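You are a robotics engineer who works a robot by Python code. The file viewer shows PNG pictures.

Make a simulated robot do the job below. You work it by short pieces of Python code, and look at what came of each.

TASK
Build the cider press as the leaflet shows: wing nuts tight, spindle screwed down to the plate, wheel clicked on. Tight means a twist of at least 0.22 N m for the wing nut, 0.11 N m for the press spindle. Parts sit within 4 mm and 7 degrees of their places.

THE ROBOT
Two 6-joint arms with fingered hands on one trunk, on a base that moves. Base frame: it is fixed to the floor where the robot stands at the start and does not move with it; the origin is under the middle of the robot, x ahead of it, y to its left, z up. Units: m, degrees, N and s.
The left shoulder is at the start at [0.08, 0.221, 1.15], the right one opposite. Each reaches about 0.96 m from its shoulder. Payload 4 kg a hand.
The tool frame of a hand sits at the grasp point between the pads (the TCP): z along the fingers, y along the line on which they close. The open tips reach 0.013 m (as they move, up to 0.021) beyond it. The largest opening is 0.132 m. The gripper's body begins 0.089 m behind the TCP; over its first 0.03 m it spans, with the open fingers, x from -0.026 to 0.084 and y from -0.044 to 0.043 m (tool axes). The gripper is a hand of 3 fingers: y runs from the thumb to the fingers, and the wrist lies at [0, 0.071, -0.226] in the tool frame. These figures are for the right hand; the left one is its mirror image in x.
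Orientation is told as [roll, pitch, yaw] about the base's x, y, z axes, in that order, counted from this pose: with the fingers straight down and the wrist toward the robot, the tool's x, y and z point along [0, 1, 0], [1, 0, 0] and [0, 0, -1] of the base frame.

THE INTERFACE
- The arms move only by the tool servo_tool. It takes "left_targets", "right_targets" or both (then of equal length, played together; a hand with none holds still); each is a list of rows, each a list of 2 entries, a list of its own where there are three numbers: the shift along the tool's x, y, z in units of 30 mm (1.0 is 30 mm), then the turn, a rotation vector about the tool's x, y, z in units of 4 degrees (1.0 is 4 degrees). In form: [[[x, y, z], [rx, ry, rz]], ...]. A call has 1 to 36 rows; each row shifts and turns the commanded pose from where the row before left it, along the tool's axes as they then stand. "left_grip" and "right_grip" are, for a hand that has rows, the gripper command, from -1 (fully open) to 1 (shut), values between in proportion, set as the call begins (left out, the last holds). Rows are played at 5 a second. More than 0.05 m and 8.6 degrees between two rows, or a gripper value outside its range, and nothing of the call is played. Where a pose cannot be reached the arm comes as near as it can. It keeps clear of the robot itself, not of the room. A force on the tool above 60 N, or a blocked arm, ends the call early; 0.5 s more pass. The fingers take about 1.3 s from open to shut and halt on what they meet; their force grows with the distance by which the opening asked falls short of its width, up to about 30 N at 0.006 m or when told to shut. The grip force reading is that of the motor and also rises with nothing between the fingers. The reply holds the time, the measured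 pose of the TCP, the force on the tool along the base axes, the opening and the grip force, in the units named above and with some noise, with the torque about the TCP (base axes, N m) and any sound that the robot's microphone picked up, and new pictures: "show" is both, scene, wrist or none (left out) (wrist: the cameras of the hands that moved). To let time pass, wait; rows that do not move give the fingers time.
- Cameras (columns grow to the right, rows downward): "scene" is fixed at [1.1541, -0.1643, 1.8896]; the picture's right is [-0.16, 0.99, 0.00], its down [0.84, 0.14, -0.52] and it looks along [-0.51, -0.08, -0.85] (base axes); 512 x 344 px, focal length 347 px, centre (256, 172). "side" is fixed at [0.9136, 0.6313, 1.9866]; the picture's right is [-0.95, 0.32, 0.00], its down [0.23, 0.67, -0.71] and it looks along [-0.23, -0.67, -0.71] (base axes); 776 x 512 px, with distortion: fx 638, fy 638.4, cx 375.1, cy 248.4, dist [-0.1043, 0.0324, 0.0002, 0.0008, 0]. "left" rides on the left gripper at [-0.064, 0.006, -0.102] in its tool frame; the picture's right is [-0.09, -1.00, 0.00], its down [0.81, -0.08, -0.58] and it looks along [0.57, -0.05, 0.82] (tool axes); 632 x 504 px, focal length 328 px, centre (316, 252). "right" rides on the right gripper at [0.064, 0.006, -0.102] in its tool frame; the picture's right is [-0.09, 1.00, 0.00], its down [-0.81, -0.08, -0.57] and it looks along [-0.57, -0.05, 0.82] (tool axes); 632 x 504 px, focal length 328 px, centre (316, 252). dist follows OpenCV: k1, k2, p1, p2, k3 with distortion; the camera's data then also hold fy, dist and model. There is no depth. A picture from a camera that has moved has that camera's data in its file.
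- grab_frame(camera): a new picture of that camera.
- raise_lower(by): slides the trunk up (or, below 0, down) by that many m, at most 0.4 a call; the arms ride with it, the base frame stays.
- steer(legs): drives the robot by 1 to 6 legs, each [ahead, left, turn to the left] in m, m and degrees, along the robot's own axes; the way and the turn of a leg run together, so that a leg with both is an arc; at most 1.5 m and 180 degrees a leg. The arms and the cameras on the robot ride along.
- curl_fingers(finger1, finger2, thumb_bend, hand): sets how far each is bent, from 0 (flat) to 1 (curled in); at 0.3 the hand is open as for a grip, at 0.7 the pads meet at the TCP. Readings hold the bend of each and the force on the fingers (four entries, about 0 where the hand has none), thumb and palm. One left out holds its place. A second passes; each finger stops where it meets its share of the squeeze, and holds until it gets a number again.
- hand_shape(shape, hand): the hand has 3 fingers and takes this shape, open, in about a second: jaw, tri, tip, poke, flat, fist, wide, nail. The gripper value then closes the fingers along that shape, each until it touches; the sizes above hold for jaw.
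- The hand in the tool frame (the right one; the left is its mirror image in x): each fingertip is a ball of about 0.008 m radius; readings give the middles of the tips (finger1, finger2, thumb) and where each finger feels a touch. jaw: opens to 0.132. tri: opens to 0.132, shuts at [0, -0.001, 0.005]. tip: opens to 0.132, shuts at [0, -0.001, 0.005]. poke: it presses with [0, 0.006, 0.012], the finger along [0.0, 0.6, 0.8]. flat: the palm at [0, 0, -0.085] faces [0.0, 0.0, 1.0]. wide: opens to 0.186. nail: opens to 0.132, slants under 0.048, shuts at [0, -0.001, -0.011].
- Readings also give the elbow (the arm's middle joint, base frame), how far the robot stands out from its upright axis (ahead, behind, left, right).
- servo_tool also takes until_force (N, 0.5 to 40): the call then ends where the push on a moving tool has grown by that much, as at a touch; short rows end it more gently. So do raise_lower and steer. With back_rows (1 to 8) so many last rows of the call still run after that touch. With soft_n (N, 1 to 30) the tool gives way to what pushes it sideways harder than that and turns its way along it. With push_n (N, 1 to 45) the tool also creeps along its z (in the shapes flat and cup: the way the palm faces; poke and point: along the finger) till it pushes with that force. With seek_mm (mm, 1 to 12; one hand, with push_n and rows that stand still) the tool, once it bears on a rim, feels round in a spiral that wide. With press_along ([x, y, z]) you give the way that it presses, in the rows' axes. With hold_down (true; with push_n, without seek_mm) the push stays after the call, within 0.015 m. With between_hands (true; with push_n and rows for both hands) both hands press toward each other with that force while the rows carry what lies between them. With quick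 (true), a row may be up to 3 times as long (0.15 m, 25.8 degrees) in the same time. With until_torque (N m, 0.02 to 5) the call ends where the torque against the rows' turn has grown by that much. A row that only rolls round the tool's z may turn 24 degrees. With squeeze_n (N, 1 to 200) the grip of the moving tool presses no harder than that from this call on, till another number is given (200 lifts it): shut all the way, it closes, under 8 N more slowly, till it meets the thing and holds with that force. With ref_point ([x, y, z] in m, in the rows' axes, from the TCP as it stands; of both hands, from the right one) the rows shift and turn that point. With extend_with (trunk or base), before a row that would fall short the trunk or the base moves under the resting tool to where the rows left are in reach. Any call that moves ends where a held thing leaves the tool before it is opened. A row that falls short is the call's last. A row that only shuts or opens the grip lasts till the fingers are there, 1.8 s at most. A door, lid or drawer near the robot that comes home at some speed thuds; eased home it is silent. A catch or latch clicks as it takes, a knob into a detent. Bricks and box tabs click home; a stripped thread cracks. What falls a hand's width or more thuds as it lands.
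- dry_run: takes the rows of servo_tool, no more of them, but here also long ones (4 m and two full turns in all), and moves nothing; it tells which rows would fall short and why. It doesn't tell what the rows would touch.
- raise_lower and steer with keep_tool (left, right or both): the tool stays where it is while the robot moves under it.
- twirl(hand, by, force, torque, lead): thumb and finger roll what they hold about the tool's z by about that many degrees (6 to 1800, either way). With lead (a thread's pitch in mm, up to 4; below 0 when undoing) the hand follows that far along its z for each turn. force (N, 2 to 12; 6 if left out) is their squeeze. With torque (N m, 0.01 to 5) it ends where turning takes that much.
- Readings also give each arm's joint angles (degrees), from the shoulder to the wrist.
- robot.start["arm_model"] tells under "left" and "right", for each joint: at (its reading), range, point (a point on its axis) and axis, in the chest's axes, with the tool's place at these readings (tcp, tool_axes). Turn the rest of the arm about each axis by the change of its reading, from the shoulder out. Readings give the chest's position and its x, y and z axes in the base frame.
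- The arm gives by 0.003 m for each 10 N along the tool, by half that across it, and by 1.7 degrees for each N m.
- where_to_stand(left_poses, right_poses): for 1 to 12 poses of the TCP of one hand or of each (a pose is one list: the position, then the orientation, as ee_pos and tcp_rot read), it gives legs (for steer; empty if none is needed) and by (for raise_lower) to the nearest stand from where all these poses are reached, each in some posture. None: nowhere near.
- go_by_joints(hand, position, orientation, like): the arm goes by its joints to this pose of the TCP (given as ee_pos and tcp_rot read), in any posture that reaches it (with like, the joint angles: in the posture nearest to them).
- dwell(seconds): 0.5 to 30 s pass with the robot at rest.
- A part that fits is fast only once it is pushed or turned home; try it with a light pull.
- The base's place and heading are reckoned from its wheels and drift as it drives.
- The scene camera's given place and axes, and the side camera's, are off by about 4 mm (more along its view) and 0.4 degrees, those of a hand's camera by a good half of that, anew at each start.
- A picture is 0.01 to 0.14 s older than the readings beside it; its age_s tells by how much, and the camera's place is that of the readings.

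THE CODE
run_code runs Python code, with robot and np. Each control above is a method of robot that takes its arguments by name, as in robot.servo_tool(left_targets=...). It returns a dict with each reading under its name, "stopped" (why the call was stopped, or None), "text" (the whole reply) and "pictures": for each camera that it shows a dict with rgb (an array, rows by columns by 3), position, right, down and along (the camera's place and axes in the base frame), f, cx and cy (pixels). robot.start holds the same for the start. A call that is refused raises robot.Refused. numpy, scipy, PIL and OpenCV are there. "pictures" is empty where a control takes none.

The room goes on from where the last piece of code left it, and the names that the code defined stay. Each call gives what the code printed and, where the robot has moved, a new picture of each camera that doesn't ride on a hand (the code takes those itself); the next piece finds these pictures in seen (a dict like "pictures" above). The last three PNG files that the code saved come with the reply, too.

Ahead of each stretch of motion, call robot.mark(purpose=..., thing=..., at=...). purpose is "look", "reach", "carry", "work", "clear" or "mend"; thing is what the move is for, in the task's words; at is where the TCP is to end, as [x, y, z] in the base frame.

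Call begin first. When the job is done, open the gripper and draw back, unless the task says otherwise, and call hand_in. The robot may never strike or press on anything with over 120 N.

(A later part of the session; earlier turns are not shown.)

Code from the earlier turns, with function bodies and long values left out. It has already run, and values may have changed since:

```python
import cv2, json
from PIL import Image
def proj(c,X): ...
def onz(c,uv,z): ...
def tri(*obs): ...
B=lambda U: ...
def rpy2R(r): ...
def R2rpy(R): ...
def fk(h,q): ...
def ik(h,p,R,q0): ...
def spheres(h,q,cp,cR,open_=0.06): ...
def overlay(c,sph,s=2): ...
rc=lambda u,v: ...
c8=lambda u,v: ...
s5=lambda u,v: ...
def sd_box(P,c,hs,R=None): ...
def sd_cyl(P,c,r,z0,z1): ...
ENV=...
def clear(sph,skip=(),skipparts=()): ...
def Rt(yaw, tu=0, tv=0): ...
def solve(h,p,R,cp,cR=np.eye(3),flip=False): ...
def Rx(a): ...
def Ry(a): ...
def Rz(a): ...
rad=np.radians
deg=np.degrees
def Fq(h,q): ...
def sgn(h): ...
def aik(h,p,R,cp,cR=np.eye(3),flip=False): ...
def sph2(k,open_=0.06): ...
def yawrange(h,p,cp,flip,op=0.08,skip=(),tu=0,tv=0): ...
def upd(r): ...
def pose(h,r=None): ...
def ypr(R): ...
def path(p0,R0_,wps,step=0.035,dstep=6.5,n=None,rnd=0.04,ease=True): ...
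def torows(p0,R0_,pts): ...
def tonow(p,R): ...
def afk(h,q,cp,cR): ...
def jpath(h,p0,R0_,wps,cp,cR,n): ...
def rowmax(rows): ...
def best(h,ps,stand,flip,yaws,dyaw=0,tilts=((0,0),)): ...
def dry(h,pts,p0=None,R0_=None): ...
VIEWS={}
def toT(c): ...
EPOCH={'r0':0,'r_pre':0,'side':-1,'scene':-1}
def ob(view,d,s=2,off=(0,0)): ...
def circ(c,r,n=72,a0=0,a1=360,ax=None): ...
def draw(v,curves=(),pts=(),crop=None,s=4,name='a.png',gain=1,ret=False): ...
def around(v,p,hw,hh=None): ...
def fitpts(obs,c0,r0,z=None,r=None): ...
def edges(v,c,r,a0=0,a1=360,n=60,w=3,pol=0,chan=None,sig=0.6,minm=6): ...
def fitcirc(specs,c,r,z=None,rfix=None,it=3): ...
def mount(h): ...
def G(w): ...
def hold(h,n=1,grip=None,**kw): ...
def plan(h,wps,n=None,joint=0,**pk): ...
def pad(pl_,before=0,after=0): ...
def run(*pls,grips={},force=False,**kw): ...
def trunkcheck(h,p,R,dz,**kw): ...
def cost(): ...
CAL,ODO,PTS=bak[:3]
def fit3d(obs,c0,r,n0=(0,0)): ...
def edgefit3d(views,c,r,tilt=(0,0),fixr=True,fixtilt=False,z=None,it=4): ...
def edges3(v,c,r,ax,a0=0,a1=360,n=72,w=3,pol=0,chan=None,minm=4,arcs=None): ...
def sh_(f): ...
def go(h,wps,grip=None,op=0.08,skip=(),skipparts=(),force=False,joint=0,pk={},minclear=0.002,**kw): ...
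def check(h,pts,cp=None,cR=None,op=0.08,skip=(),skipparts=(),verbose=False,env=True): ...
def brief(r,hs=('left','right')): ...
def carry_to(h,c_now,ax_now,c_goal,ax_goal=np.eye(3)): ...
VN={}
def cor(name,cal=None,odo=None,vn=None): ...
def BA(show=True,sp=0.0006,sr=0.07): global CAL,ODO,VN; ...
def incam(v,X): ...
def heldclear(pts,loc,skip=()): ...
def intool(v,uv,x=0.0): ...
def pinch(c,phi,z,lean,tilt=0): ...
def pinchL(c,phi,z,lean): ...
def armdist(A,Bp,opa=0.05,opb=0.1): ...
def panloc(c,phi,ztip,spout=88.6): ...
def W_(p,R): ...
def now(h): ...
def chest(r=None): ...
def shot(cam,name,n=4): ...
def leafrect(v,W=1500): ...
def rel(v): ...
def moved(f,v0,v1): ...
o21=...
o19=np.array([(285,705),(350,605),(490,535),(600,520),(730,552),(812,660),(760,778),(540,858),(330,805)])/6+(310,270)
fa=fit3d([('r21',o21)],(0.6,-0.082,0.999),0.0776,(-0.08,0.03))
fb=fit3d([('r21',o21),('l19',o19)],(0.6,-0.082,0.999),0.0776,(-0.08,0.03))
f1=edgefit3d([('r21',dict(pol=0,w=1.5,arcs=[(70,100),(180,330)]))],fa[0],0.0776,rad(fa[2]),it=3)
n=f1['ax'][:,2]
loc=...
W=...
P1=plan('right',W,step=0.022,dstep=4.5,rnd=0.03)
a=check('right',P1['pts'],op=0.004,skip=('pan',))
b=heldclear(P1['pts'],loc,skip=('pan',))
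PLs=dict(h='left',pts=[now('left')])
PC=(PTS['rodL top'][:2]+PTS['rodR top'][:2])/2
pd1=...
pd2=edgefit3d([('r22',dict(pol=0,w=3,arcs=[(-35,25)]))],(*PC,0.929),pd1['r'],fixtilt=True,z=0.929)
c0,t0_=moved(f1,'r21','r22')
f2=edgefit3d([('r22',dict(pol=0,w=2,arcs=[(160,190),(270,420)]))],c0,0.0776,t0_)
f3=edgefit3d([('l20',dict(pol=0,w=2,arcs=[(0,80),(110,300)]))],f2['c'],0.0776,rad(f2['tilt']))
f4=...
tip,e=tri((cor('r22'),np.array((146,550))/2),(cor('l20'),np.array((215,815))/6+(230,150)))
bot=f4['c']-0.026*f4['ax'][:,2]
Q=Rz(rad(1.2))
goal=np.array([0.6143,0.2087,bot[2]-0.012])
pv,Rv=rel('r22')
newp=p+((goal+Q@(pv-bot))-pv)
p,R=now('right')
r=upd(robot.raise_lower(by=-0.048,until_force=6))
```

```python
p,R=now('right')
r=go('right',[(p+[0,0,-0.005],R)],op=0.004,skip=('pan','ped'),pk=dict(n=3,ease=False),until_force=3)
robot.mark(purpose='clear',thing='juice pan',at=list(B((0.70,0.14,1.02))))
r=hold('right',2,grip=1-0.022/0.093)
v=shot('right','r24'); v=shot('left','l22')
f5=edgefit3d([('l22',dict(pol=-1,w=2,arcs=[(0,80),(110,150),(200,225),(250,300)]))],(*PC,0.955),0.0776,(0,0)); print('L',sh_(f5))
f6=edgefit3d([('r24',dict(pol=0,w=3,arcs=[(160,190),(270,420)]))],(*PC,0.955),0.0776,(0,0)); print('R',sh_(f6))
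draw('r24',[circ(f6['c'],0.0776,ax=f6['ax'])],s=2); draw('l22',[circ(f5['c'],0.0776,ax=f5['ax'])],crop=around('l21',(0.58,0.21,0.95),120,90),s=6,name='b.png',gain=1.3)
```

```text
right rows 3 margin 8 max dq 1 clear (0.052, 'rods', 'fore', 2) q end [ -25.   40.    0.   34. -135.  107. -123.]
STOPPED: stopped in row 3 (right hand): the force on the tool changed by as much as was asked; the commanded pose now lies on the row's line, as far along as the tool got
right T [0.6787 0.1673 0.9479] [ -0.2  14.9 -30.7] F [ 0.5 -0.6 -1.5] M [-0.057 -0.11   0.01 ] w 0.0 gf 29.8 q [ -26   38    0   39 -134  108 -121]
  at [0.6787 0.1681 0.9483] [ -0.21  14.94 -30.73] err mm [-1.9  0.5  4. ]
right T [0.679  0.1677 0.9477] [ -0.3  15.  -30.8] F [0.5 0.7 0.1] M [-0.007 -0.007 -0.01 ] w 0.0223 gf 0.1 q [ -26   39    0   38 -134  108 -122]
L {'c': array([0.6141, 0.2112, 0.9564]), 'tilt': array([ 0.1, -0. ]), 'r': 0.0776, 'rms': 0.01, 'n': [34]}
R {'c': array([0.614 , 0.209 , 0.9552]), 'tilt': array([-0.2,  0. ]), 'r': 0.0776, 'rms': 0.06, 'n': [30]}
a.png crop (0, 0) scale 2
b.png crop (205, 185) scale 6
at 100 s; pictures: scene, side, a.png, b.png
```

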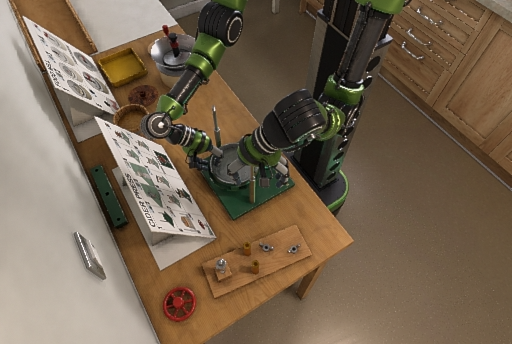

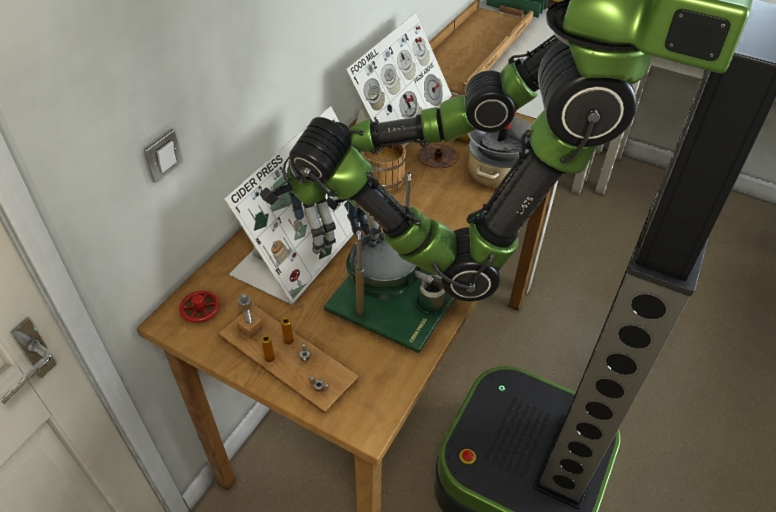

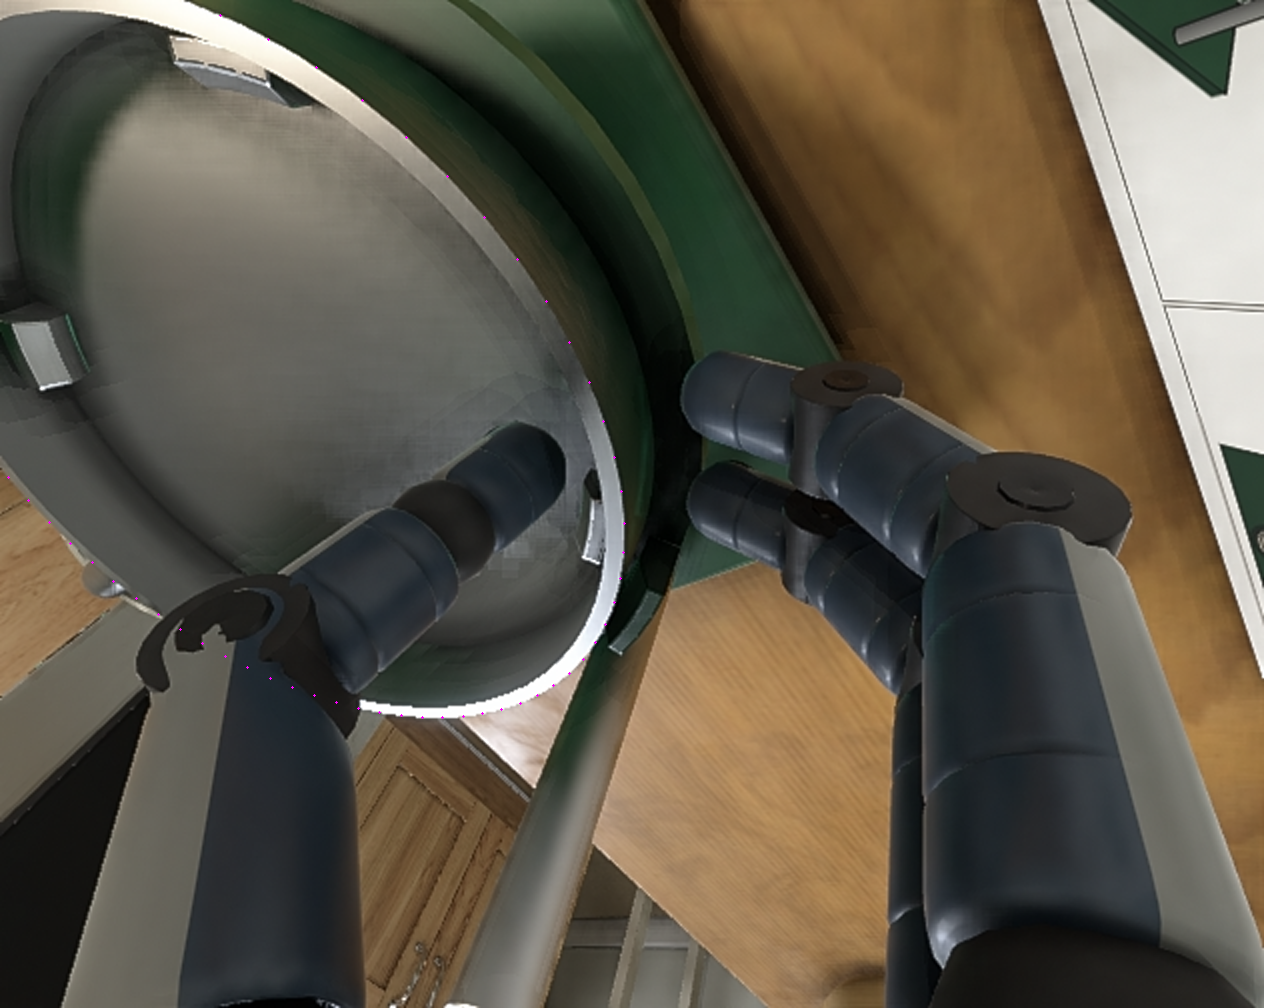

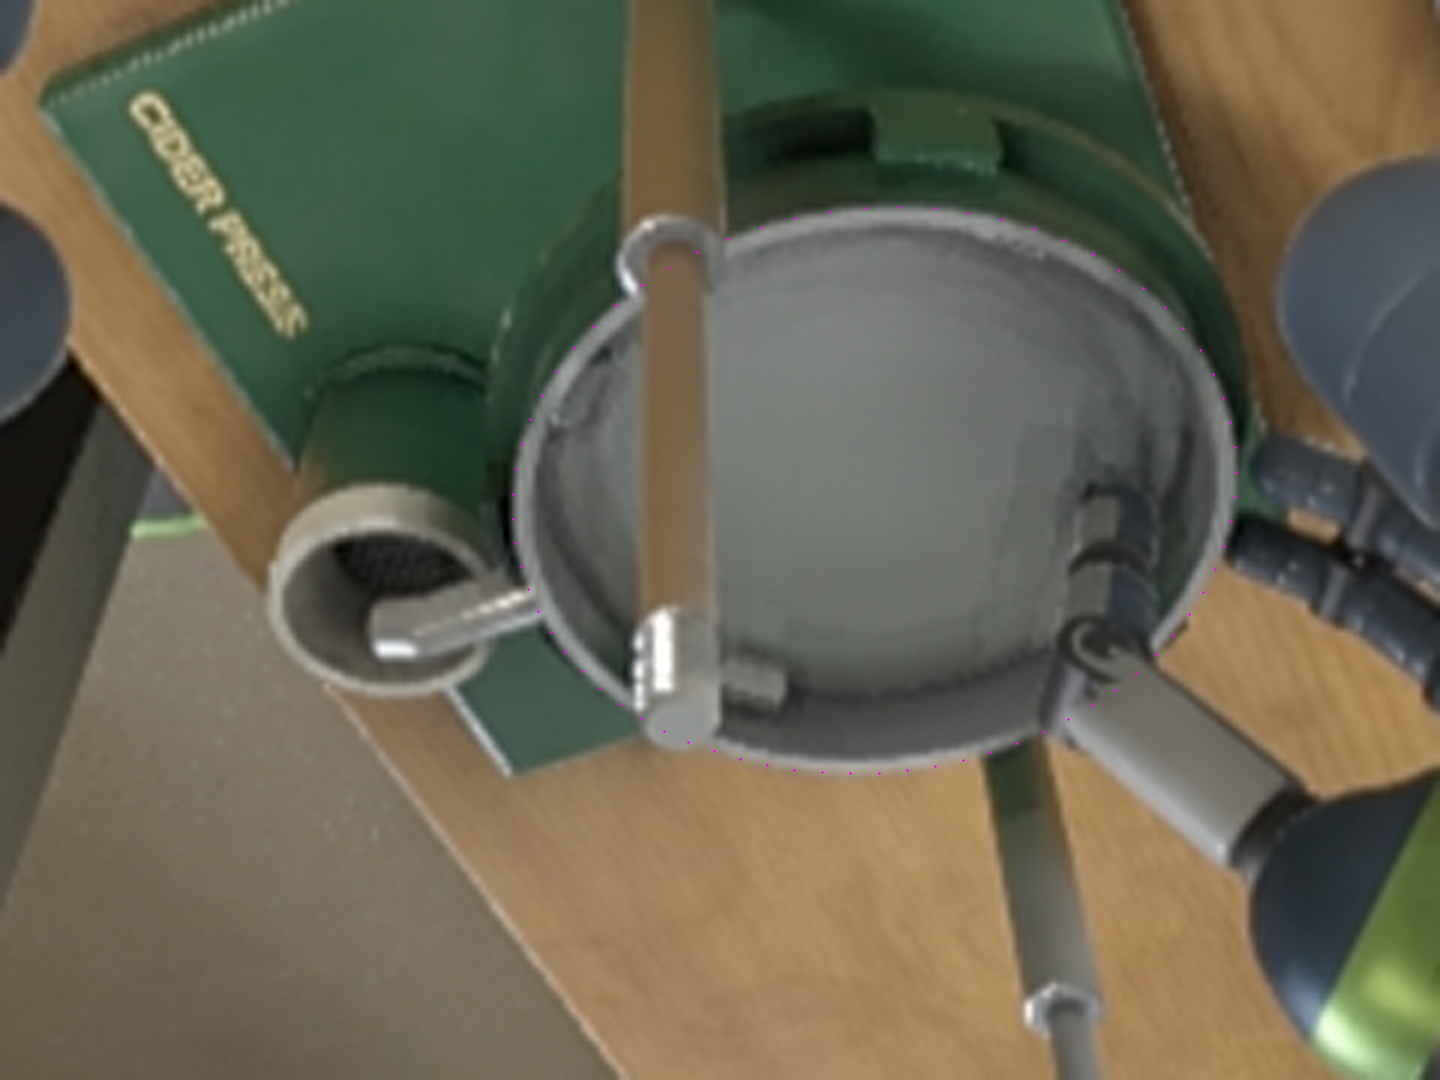

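```python
import inspect
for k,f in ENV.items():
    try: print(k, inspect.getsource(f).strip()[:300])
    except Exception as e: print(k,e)
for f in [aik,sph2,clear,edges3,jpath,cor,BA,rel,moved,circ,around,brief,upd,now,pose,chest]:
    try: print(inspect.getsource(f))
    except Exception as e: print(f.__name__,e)
print(list(VIEWS.keys()))
shot('scene','sc30'); shot('side','sd30')
draw('sc30',s=2,name='a.png'); draw('sd30',s=2,name='b.png')
```

```text
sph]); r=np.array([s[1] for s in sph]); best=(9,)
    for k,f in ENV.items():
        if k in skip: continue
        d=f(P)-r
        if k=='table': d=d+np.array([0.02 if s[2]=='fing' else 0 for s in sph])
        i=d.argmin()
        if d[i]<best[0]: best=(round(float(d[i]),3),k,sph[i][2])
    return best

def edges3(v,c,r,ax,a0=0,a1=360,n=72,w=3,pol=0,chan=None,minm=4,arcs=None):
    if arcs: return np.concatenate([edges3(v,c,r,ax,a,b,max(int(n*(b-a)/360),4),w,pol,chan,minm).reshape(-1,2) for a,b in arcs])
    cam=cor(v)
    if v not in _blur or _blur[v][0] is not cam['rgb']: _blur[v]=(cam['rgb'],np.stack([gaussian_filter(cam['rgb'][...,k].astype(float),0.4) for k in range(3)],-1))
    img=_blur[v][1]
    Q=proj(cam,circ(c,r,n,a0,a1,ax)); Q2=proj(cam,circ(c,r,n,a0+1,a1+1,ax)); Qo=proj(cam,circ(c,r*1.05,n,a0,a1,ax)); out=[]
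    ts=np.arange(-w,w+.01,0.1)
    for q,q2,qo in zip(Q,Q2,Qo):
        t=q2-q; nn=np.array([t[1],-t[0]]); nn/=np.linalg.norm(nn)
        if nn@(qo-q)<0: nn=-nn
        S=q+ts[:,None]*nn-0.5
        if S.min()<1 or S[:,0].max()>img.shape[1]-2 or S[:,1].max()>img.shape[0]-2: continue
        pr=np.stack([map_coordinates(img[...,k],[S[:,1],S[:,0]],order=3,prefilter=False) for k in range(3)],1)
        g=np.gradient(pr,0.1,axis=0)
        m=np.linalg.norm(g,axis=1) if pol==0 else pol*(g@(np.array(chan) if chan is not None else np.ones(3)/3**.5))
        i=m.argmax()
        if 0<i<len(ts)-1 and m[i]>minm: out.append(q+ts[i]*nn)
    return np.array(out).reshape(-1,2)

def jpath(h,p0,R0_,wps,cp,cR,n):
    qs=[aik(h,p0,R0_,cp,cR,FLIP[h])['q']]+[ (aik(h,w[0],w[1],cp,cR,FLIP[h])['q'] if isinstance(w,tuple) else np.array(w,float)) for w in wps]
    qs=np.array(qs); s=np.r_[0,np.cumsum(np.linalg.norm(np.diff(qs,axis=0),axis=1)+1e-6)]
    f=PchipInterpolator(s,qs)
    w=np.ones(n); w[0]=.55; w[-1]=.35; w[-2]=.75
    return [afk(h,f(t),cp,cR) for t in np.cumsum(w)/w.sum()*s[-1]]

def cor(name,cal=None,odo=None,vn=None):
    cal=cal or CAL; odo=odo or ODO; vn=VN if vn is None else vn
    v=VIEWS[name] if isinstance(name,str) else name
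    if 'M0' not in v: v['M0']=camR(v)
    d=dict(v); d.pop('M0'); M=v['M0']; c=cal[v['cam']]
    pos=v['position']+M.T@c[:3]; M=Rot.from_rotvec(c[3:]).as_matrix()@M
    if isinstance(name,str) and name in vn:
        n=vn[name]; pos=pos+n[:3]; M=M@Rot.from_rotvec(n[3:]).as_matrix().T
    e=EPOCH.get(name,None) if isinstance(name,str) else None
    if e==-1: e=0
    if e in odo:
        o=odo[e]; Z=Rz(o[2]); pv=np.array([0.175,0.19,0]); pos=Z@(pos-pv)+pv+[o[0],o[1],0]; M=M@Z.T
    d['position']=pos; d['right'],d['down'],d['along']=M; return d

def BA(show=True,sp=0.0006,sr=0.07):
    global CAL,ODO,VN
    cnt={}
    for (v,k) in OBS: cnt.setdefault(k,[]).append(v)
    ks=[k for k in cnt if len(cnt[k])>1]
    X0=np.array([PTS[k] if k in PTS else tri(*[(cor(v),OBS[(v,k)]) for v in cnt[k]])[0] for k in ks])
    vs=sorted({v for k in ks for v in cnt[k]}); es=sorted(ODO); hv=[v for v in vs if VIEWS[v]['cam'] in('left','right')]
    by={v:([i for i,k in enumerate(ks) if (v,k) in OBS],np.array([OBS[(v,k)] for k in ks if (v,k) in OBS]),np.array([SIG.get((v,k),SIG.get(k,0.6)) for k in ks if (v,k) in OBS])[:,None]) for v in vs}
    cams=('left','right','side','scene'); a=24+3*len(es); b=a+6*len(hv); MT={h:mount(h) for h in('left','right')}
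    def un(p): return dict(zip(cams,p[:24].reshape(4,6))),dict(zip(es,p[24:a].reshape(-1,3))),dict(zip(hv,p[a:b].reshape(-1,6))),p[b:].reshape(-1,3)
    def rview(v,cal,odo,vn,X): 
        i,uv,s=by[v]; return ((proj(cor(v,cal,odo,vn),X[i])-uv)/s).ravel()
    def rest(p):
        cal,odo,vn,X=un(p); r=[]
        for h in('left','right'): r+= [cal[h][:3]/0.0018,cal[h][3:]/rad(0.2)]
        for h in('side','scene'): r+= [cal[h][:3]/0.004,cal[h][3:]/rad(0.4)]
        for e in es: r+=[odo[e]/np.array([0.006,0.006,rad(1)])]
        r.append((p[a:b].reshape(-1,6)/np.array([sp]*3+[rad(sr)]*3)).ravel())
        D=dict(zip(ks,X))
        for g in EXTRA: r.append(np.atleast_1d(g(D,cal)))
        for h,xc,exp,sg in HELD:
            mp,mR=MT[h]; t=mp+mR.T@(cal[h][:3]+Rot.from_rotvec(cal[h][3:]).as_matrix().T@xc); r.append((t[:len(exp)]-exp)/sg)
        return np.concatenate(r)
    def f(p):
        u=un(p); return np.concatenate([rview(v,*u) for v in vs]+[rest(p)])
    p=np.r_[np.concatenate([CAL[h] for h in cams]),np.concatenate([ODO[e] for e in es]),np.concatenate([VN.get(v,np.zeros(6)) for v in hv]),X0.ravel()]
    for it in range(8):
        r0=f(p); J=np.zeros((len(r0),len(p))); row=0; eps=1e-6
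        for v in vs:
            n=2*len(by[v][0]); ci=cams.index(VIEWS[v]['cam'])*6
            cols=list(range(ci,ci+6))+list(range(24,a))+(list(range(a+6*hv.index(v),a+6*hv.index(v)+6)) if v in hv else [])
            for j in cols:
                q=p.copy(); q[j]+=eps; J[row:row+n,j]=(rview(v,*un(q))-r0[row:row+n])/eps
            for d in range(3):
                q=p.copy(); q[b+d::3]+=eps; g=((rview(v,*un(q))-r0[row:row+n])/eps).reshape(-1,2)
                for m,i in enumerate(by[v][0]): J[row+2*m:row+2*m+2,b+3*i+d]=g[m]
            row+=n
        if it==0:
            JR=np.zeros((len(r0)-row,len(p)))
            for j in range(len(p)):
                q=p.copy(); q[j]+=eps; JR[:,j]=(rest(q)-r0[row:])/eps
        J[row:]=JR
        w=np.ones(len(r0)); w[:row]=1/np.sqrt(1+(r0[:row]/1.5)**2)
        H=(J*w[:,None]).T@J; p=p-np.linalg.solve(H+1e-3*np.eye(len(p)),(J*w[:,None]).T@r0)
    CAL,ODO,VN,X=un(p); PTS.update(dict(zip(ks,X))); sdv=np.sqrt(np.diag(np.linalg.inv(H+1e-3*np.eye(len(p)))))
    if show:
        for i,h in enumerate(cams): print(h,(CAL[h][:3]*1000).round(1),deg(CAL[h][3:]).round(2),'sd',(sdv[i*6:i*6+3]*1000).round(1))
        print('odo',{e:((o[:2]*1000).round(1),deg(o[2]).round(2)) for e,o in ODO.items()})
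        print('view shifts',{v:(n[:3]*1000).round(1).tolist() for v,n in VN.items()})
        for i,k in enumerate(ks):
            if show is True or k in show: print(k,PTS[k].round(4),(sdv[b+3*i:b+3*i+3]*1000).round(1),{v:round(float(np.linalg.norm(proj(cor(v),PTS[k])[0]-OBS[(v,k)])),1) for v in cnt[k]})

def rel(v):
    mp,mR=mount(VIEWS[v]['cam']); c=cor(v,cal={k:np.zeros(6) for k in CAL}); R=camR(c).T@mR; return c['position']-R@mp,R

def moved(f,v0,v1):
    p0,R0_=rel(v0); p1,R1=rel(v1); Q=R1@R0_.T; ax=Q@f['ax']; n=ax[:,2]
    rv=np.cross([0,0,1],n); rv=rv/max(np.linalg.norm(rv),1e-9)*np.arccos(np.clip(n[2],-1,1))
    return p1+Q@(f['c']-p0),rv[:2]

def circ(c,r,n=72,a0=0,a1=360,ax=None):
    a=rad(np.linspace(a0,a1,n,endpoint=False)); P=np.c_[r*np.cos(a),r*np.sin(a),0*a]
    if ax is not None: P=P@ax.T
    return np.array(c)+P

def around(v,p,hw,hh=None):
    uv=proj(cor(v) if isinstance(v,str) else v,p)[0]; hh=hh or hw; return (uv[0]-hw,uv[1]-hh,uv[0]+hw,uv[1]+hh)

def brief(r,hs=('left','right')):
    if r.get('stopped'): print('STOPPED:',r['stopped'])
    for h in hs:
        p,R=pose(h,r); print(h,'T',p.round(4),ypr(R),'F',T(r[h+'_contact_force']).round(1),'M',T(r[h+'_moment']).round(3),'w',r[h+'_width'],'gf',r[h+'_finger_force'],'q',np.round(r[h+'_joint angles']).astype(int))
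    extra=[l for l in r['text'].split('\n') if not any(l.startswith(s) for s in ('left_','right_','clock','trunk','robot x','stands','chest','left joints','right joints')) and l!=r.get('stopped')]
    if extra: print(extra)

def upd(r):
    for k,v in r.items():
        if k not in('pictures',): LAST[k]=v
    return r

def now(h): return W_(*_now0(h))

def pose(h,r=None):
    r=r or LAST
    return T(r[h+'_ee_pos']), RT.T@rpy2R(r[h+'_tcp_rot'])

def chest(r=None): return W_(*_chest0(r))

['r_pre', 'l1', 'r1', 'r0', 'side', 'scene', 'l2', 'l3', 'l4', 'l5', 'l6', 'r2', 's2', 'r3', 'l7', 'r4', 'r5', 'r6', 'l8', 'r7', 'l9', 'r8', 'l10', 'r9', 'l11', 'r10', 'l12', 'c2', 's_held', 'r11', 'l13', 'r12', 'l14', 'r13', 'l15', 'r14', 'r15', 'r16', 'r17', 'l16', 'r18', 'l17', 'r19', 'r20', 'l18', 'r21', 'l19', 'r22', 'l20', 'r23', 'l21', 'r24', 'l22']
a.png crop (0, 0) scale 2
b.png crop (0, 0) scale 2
at 100 s; pictures: a.png, b.png
```

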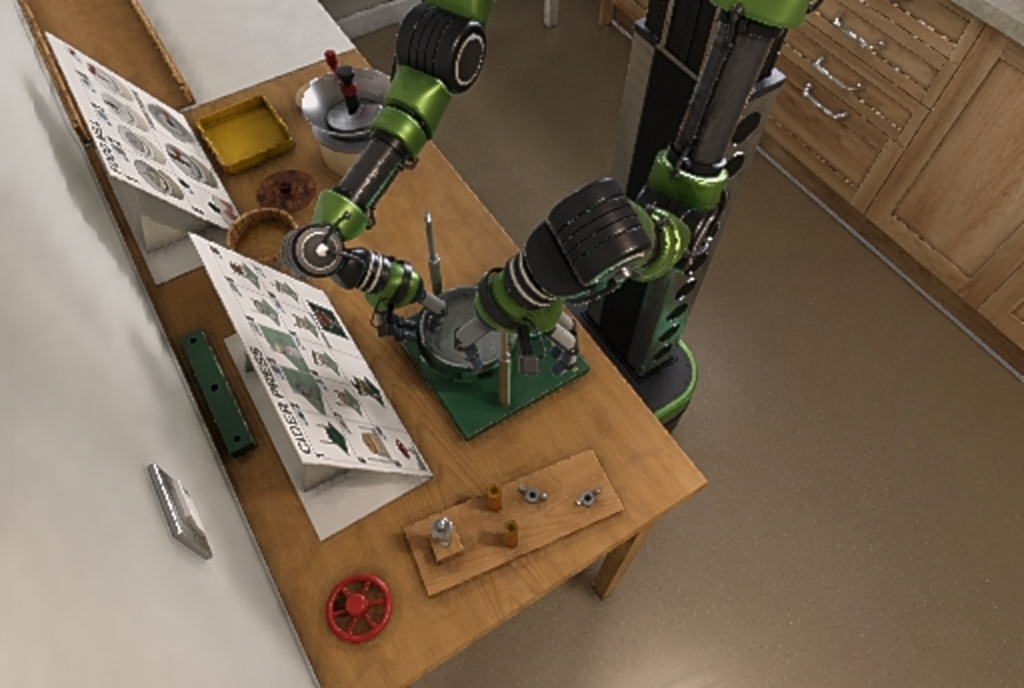

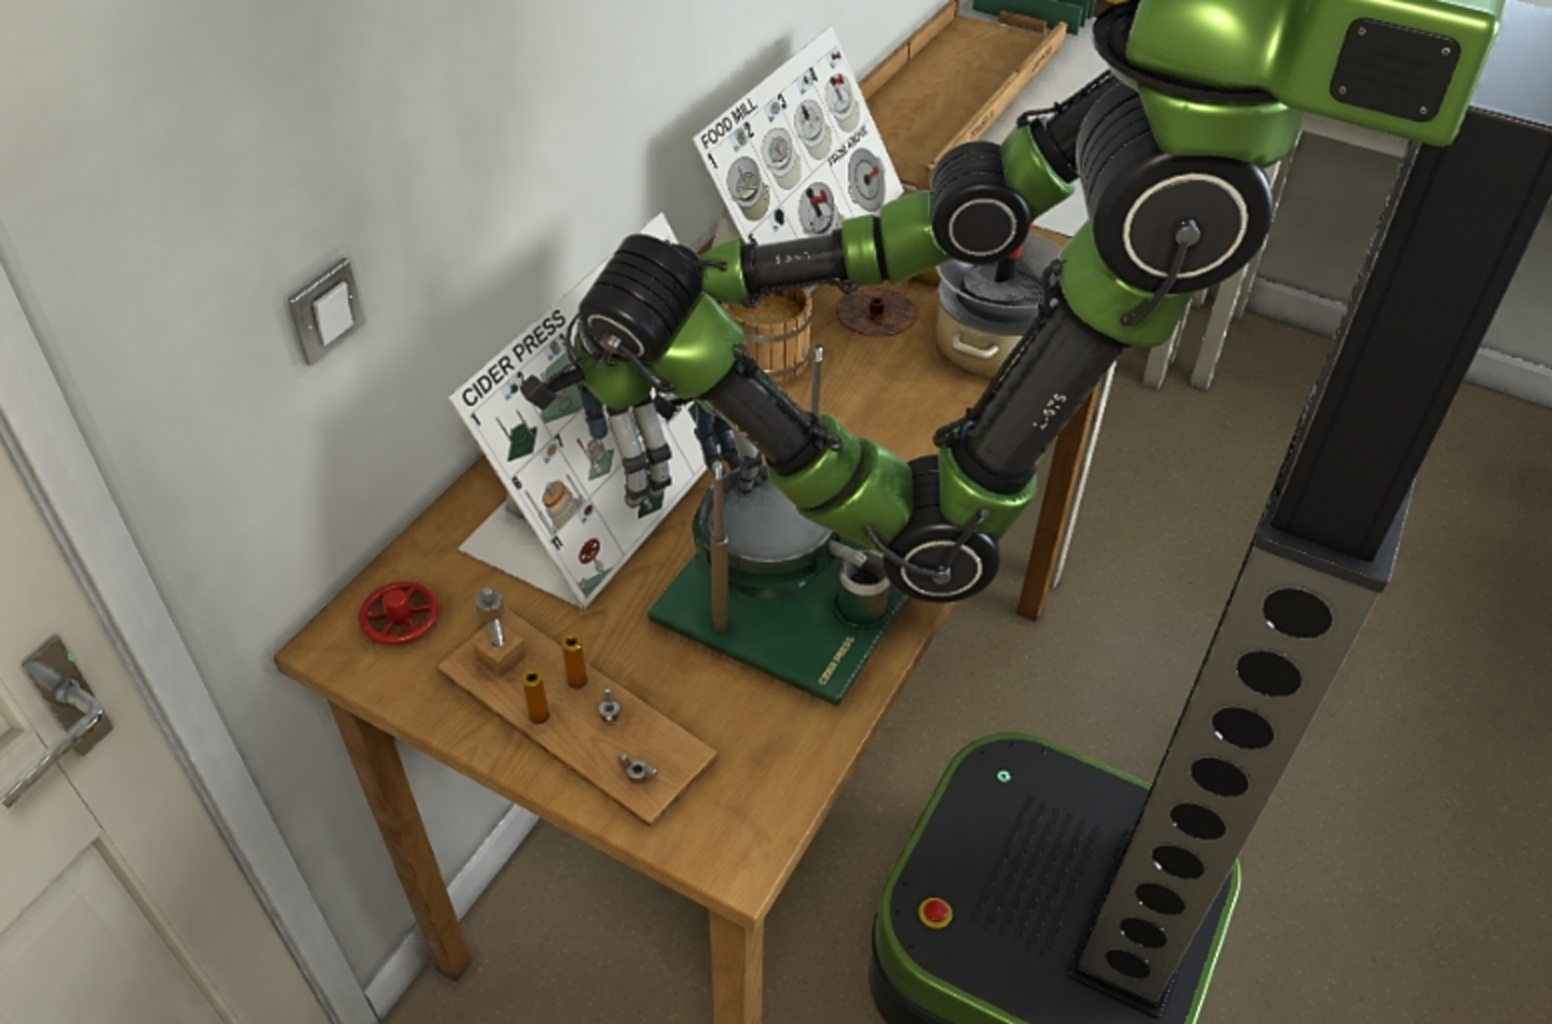

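```python
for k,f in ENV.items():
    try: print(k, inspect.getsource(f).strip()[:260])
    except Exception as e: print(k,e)
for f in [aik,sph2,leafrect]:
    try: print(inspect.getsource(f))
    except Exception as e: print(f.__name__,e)
cb=np.array([0.822,-0.160,0.939])
ims=[]
for v in VIEWS:
    if v in('r_pre',): continue
    try:
        c=cor(v); uv=proj(c,cb)[0]; H,W=c['rgb'].shape[:2]
        d=(cb-c['position'])@c['along']
        if d>0 and 10<uv[0]<W-10 and 10<uv[1]<H-10: print(v,uv.round(),round(d,2),c['position'].round(2))
    except Exception as e: print(v,e)
```

```text
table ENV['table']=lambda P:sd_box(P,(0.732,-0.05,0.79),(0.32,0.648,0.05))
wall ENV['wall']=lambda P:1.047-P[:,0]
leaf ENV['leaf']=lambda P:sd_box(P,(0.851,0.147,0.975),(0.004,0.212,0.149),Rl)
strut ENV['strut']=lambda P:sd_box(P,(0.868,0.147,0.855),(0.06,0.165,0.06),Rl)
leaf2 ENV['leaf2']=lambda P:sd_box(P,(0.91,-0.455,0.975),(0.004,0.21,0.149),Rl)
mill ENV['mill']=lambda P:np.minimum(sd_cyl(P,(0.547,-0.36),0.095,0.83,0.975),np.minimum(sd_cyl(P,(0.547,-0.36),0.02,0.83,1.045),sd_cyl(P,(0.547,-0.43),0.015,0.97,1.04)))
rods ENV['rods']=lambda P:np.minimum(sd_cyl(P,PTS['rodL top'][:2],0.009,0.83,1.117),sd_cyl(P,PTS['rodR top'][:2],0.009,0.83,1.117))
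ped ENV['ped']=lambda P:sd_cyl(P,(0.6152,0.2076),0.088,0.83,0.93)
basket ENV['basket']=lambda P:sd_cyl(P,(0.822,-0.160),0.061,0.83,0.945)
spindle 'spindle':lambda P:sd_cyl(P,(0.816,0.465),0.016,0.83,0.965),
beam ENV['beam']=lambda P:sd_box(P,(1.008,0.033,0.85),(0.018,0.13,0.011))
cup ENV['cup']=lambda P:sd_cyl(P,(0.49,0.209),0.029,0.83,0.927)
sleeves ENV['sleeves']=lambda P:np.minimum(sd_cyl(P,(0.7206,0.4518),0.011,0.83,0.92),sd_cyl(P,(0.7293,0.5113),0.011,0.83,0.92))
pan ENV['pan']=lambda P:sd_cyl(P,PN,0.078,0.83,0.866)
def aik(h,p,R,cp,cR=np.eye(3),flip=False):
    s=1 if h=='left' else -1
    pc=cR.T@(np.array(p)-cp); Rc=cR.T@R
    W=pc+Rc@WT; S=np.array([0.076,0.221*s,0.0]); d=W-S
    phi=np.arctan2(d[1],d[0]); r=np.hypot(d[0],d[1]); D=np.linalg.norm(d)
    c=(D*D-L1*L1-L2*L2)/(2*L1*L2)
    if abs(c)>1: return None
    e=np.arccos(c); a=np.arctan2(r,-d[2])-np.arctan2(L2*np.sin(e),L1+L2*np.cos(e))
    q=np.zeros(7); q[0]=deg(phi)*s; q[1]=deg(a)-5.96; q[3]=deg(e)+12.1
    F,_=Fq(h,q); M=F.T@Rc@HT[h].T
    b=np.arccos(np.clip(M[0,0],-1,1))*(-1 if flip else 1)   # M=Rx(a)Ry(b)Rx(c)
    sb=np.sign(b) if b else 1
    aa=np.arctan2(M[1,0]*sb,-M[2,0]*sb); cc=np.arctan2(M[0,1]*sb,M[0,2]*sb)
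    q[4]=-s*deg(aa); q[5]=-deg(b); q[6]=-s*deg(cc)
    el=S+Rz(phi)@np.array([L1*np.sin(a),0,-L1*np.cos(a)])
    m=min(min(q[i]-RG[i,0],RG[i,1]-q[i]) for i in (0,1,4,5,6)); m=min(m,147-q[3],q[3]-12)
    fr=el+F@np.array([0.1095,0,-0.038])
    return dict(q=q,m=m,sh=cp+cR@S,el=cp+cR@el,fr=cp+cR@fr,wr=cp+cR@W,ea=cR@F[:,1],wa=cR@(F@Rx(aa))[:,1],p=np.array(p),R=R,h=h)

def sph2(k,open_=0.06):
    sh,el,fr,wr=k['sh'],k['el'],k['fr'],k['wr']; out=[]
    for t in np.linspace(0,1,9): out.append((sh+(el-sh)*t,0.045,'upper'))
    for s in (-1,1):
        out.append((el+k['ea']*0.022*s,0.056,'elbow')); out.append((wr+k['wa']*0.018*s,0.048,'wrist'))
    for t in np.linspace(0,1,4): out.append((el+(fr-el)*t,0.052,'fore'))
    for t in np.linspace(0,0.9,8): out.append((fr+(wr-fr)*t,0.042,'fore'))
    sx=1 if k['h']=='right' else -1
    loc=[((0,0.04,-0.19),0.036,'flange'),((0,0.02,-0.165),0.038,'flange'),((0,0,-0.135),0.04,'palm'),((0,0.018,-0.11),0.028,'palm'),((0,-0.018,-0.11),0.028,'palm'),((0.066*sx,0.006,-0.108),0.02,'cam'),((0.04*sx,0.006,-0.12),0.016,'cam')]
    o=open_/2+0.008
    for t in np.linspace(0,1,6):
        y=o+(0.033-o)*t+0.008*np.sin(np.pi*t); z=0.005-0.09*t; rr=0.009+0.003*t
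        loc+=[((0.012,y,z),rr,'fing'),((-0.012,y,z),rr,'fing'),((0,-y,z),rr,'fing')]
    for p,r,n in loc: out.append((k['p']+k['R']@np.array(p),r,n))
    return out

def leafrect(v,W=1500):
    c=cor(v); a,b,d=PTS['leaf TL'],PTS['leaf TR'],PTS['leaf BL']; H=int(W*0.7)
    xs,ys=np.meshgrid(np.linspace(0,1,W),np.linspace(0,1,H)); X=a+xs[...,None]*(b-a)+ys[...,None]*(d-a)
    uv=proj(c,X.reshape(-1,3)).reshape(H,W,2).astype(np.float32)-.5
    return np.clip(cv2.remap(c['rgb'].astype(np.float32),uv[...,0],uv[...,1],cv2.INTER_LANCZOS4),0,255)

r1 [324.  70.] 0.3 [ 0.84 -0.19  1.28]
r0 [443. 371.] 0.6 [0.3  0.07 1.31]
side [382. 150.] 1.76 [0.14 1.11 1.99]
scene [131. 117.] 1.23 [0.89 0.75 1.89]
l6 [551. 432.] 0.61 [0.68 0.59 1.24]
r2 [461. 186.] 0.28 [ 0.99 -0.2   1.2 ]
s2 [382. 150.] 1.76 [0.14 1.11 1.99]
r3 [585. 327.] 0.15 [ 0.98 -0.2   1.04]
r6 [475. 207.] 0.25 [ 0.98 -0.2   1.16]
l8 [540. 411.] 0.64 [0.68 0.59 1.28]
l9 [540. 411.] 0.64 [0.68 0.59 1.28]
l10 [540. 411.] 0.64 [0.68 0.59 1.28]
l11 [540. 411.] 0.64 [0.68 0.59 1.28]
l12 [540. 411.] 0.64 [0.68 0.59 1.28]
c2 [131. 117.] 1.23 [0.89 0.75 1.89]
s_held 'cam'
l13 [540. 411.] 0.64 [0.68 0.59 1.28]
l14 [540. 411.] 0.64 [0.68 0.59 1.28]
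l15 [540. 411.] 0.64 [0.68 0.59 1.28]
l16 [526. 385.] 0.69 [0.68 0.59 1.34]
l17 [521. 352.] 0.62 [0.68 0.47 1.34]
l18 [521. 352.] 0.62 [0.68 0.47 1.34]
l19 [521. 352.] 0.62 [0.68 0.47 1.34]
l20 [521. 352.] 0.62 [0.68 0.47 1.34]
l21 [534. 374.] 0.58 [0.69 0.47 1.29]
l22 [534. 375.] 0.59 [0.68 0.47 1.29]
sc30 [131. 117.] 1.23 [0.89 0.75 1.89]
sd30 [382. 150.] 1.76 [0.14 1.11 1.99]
at 100 s; pictures: none, as the robot has not moved
```

```python
ims=[]
for v,hw in [('r1',100),('r2',110),('r6',120),('r0',60),('sd30',45),('sc30',35)]:
    im=draw(v,[circ(cb,0.060),circ([cb[0],cb[1],0.84],0.060)],crop=around(v,cb-[0,0,0.03],hw),s=max(2,int(520/(2*hw))),gain=1.3,ret=True)
    ims.append(cv2.resize(im,(520,520)))
Image.fromarray(np.vstack([np.hstack(ims[:3]),np.hstack(ims[3:])])).save('a.png')
draw('r3',s=2,name='b.png',gain=1.3)
draw('r1',s=2,name='c.png',gain=1.3)
```

```text
b.png crop (0, 0) scale 2
c.png crop (0, 0) scale 2
at 100 s; pictures: a.png, b.png, c.png
```

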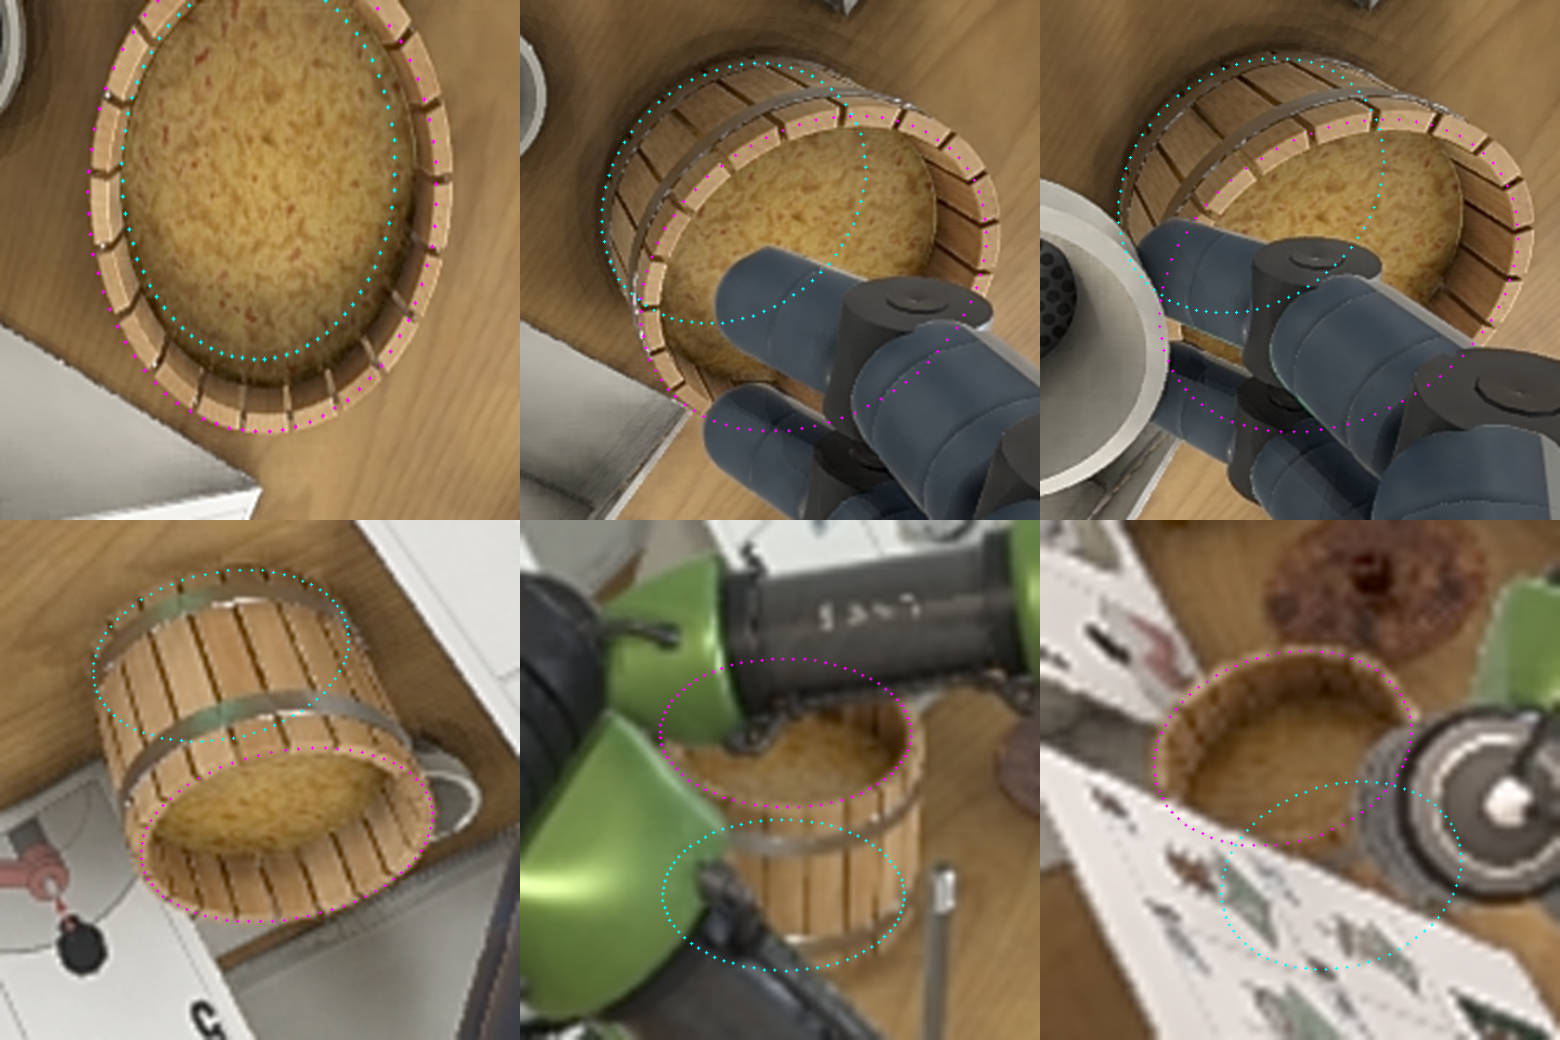

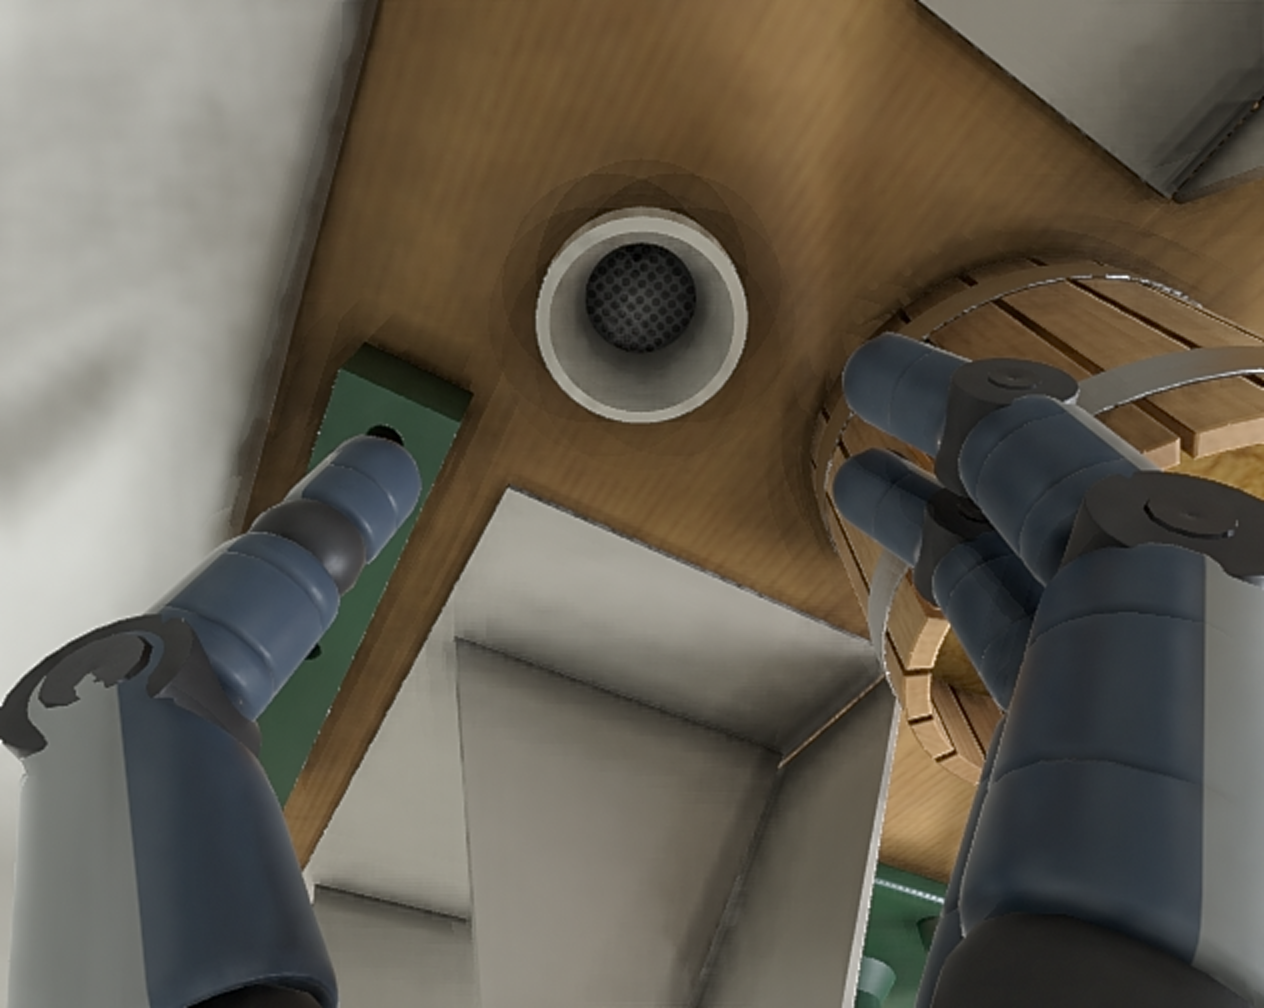

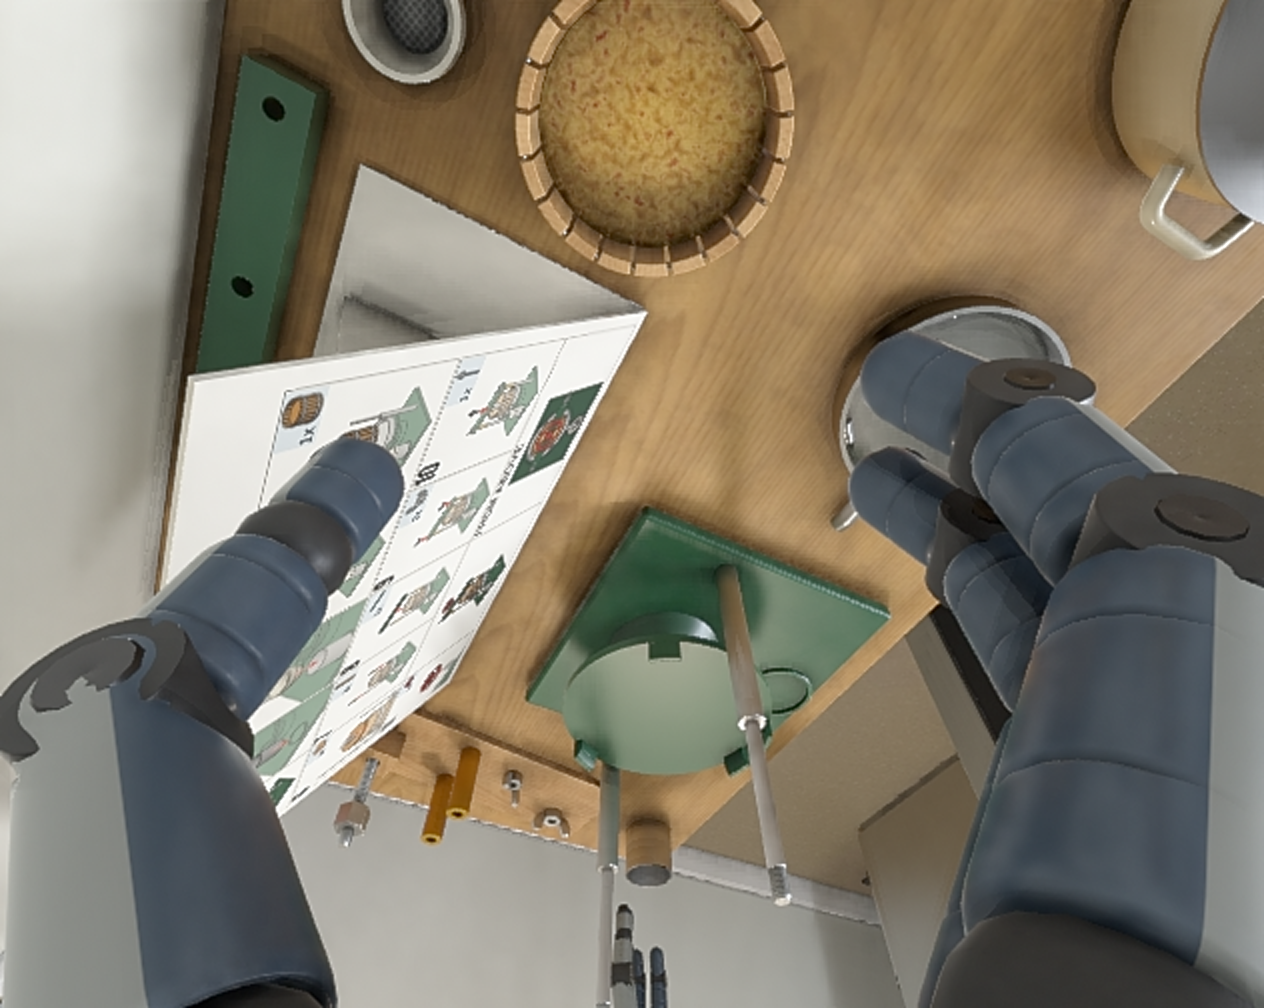

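```python
f=edgefit3d([('r1',dict(pol=-1,w=3)),('r2',dict(pol=-1,w=3)),('r6',dict(pol=-1,w=3)),('r0',dict(pol=-1,w=2))],cb,0.060,fixr=False,fixtilt=True); print(f)
fi=edgefit3d([('r1',dict(pol=1,w=3)),('r2',dict(pol=1,w=3)),('r6',dict(pol=1,w=3))],f['c'],0.053,fixr=False,fixtilt=True); print(fi)
print({k:EPOCH.get(k) for k in ['side','s2','sd30','scene','c2','sc30','r0','r1','r2']},ODO)
for k in ['side','s2','sd30']: print(k,VIEWS[k]['position'],cor(k)['position'])
cb=f['c']
ims=[]
for v,hw in [('r1',100),('r2',110),('r6',120),('side',45),('s2',45),('sd30',45)]:
    im=draw(v,[circ(cb,f['r']),circ([cb[0],cb[1],0.84],f['r']),circ(fi['c'],fi['r']),circ([cb[0],cb[1],0.914],fi['r'])],crop=around(v,cb-[0,0,0.03],hw),s=max(2,int(520/(2*hw))),gain=1.3,ret=True)
    ims.append(cv2.resize(im,(520,520)))
Image.fromarray(np.vstack([np.hstack(ims[:3]),np.hstack(ims[3:])])).save('a.png')
```

```text
{'c': array([ 0.8207, -0.1607,  0.9372]), 'ax': array([[1., 0., 0.],
       [0., 1., 0.],
       [0., 0., 1.]]), 'tilt': array([0., 0.]), 'r': 0.06107, 'rms': 0.98, 'n': [49, 47, 34, 58]}
{'c': array([ 0.8219, -0.161 ,  0.9371]), 'ax': array([[1., 0., 0.],
       [0., 1., 0.],
       [0., 0., 1.]]), 'tilt': array([0., 0.]), 'r': 0.05364, 'rms': 0.74, 'n': [47, 51, 37]}
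{'side': -1, 's2': -1, 'sd30': -1, 'scene': -1, 'c2': -1, 'sc30': -1, 'r0': 0, 'r1': None, 'r2': None} {0: array([ 0.0008,  0.0015, -0.0072]), 2: array([ 0.0012, -0.0001,  0.0005])}
side [0.1326 1.1026 1.9866] [0.1359 1.1062 1.9887]
s2 [0.1326 1.1026 1.9866] [0.1359 1.1062 1.9887]
sd30 [0.1326 1.1026 1.9866] [0.1359 1.1062 1.9887]
at 100 s; pictures: a.png
```

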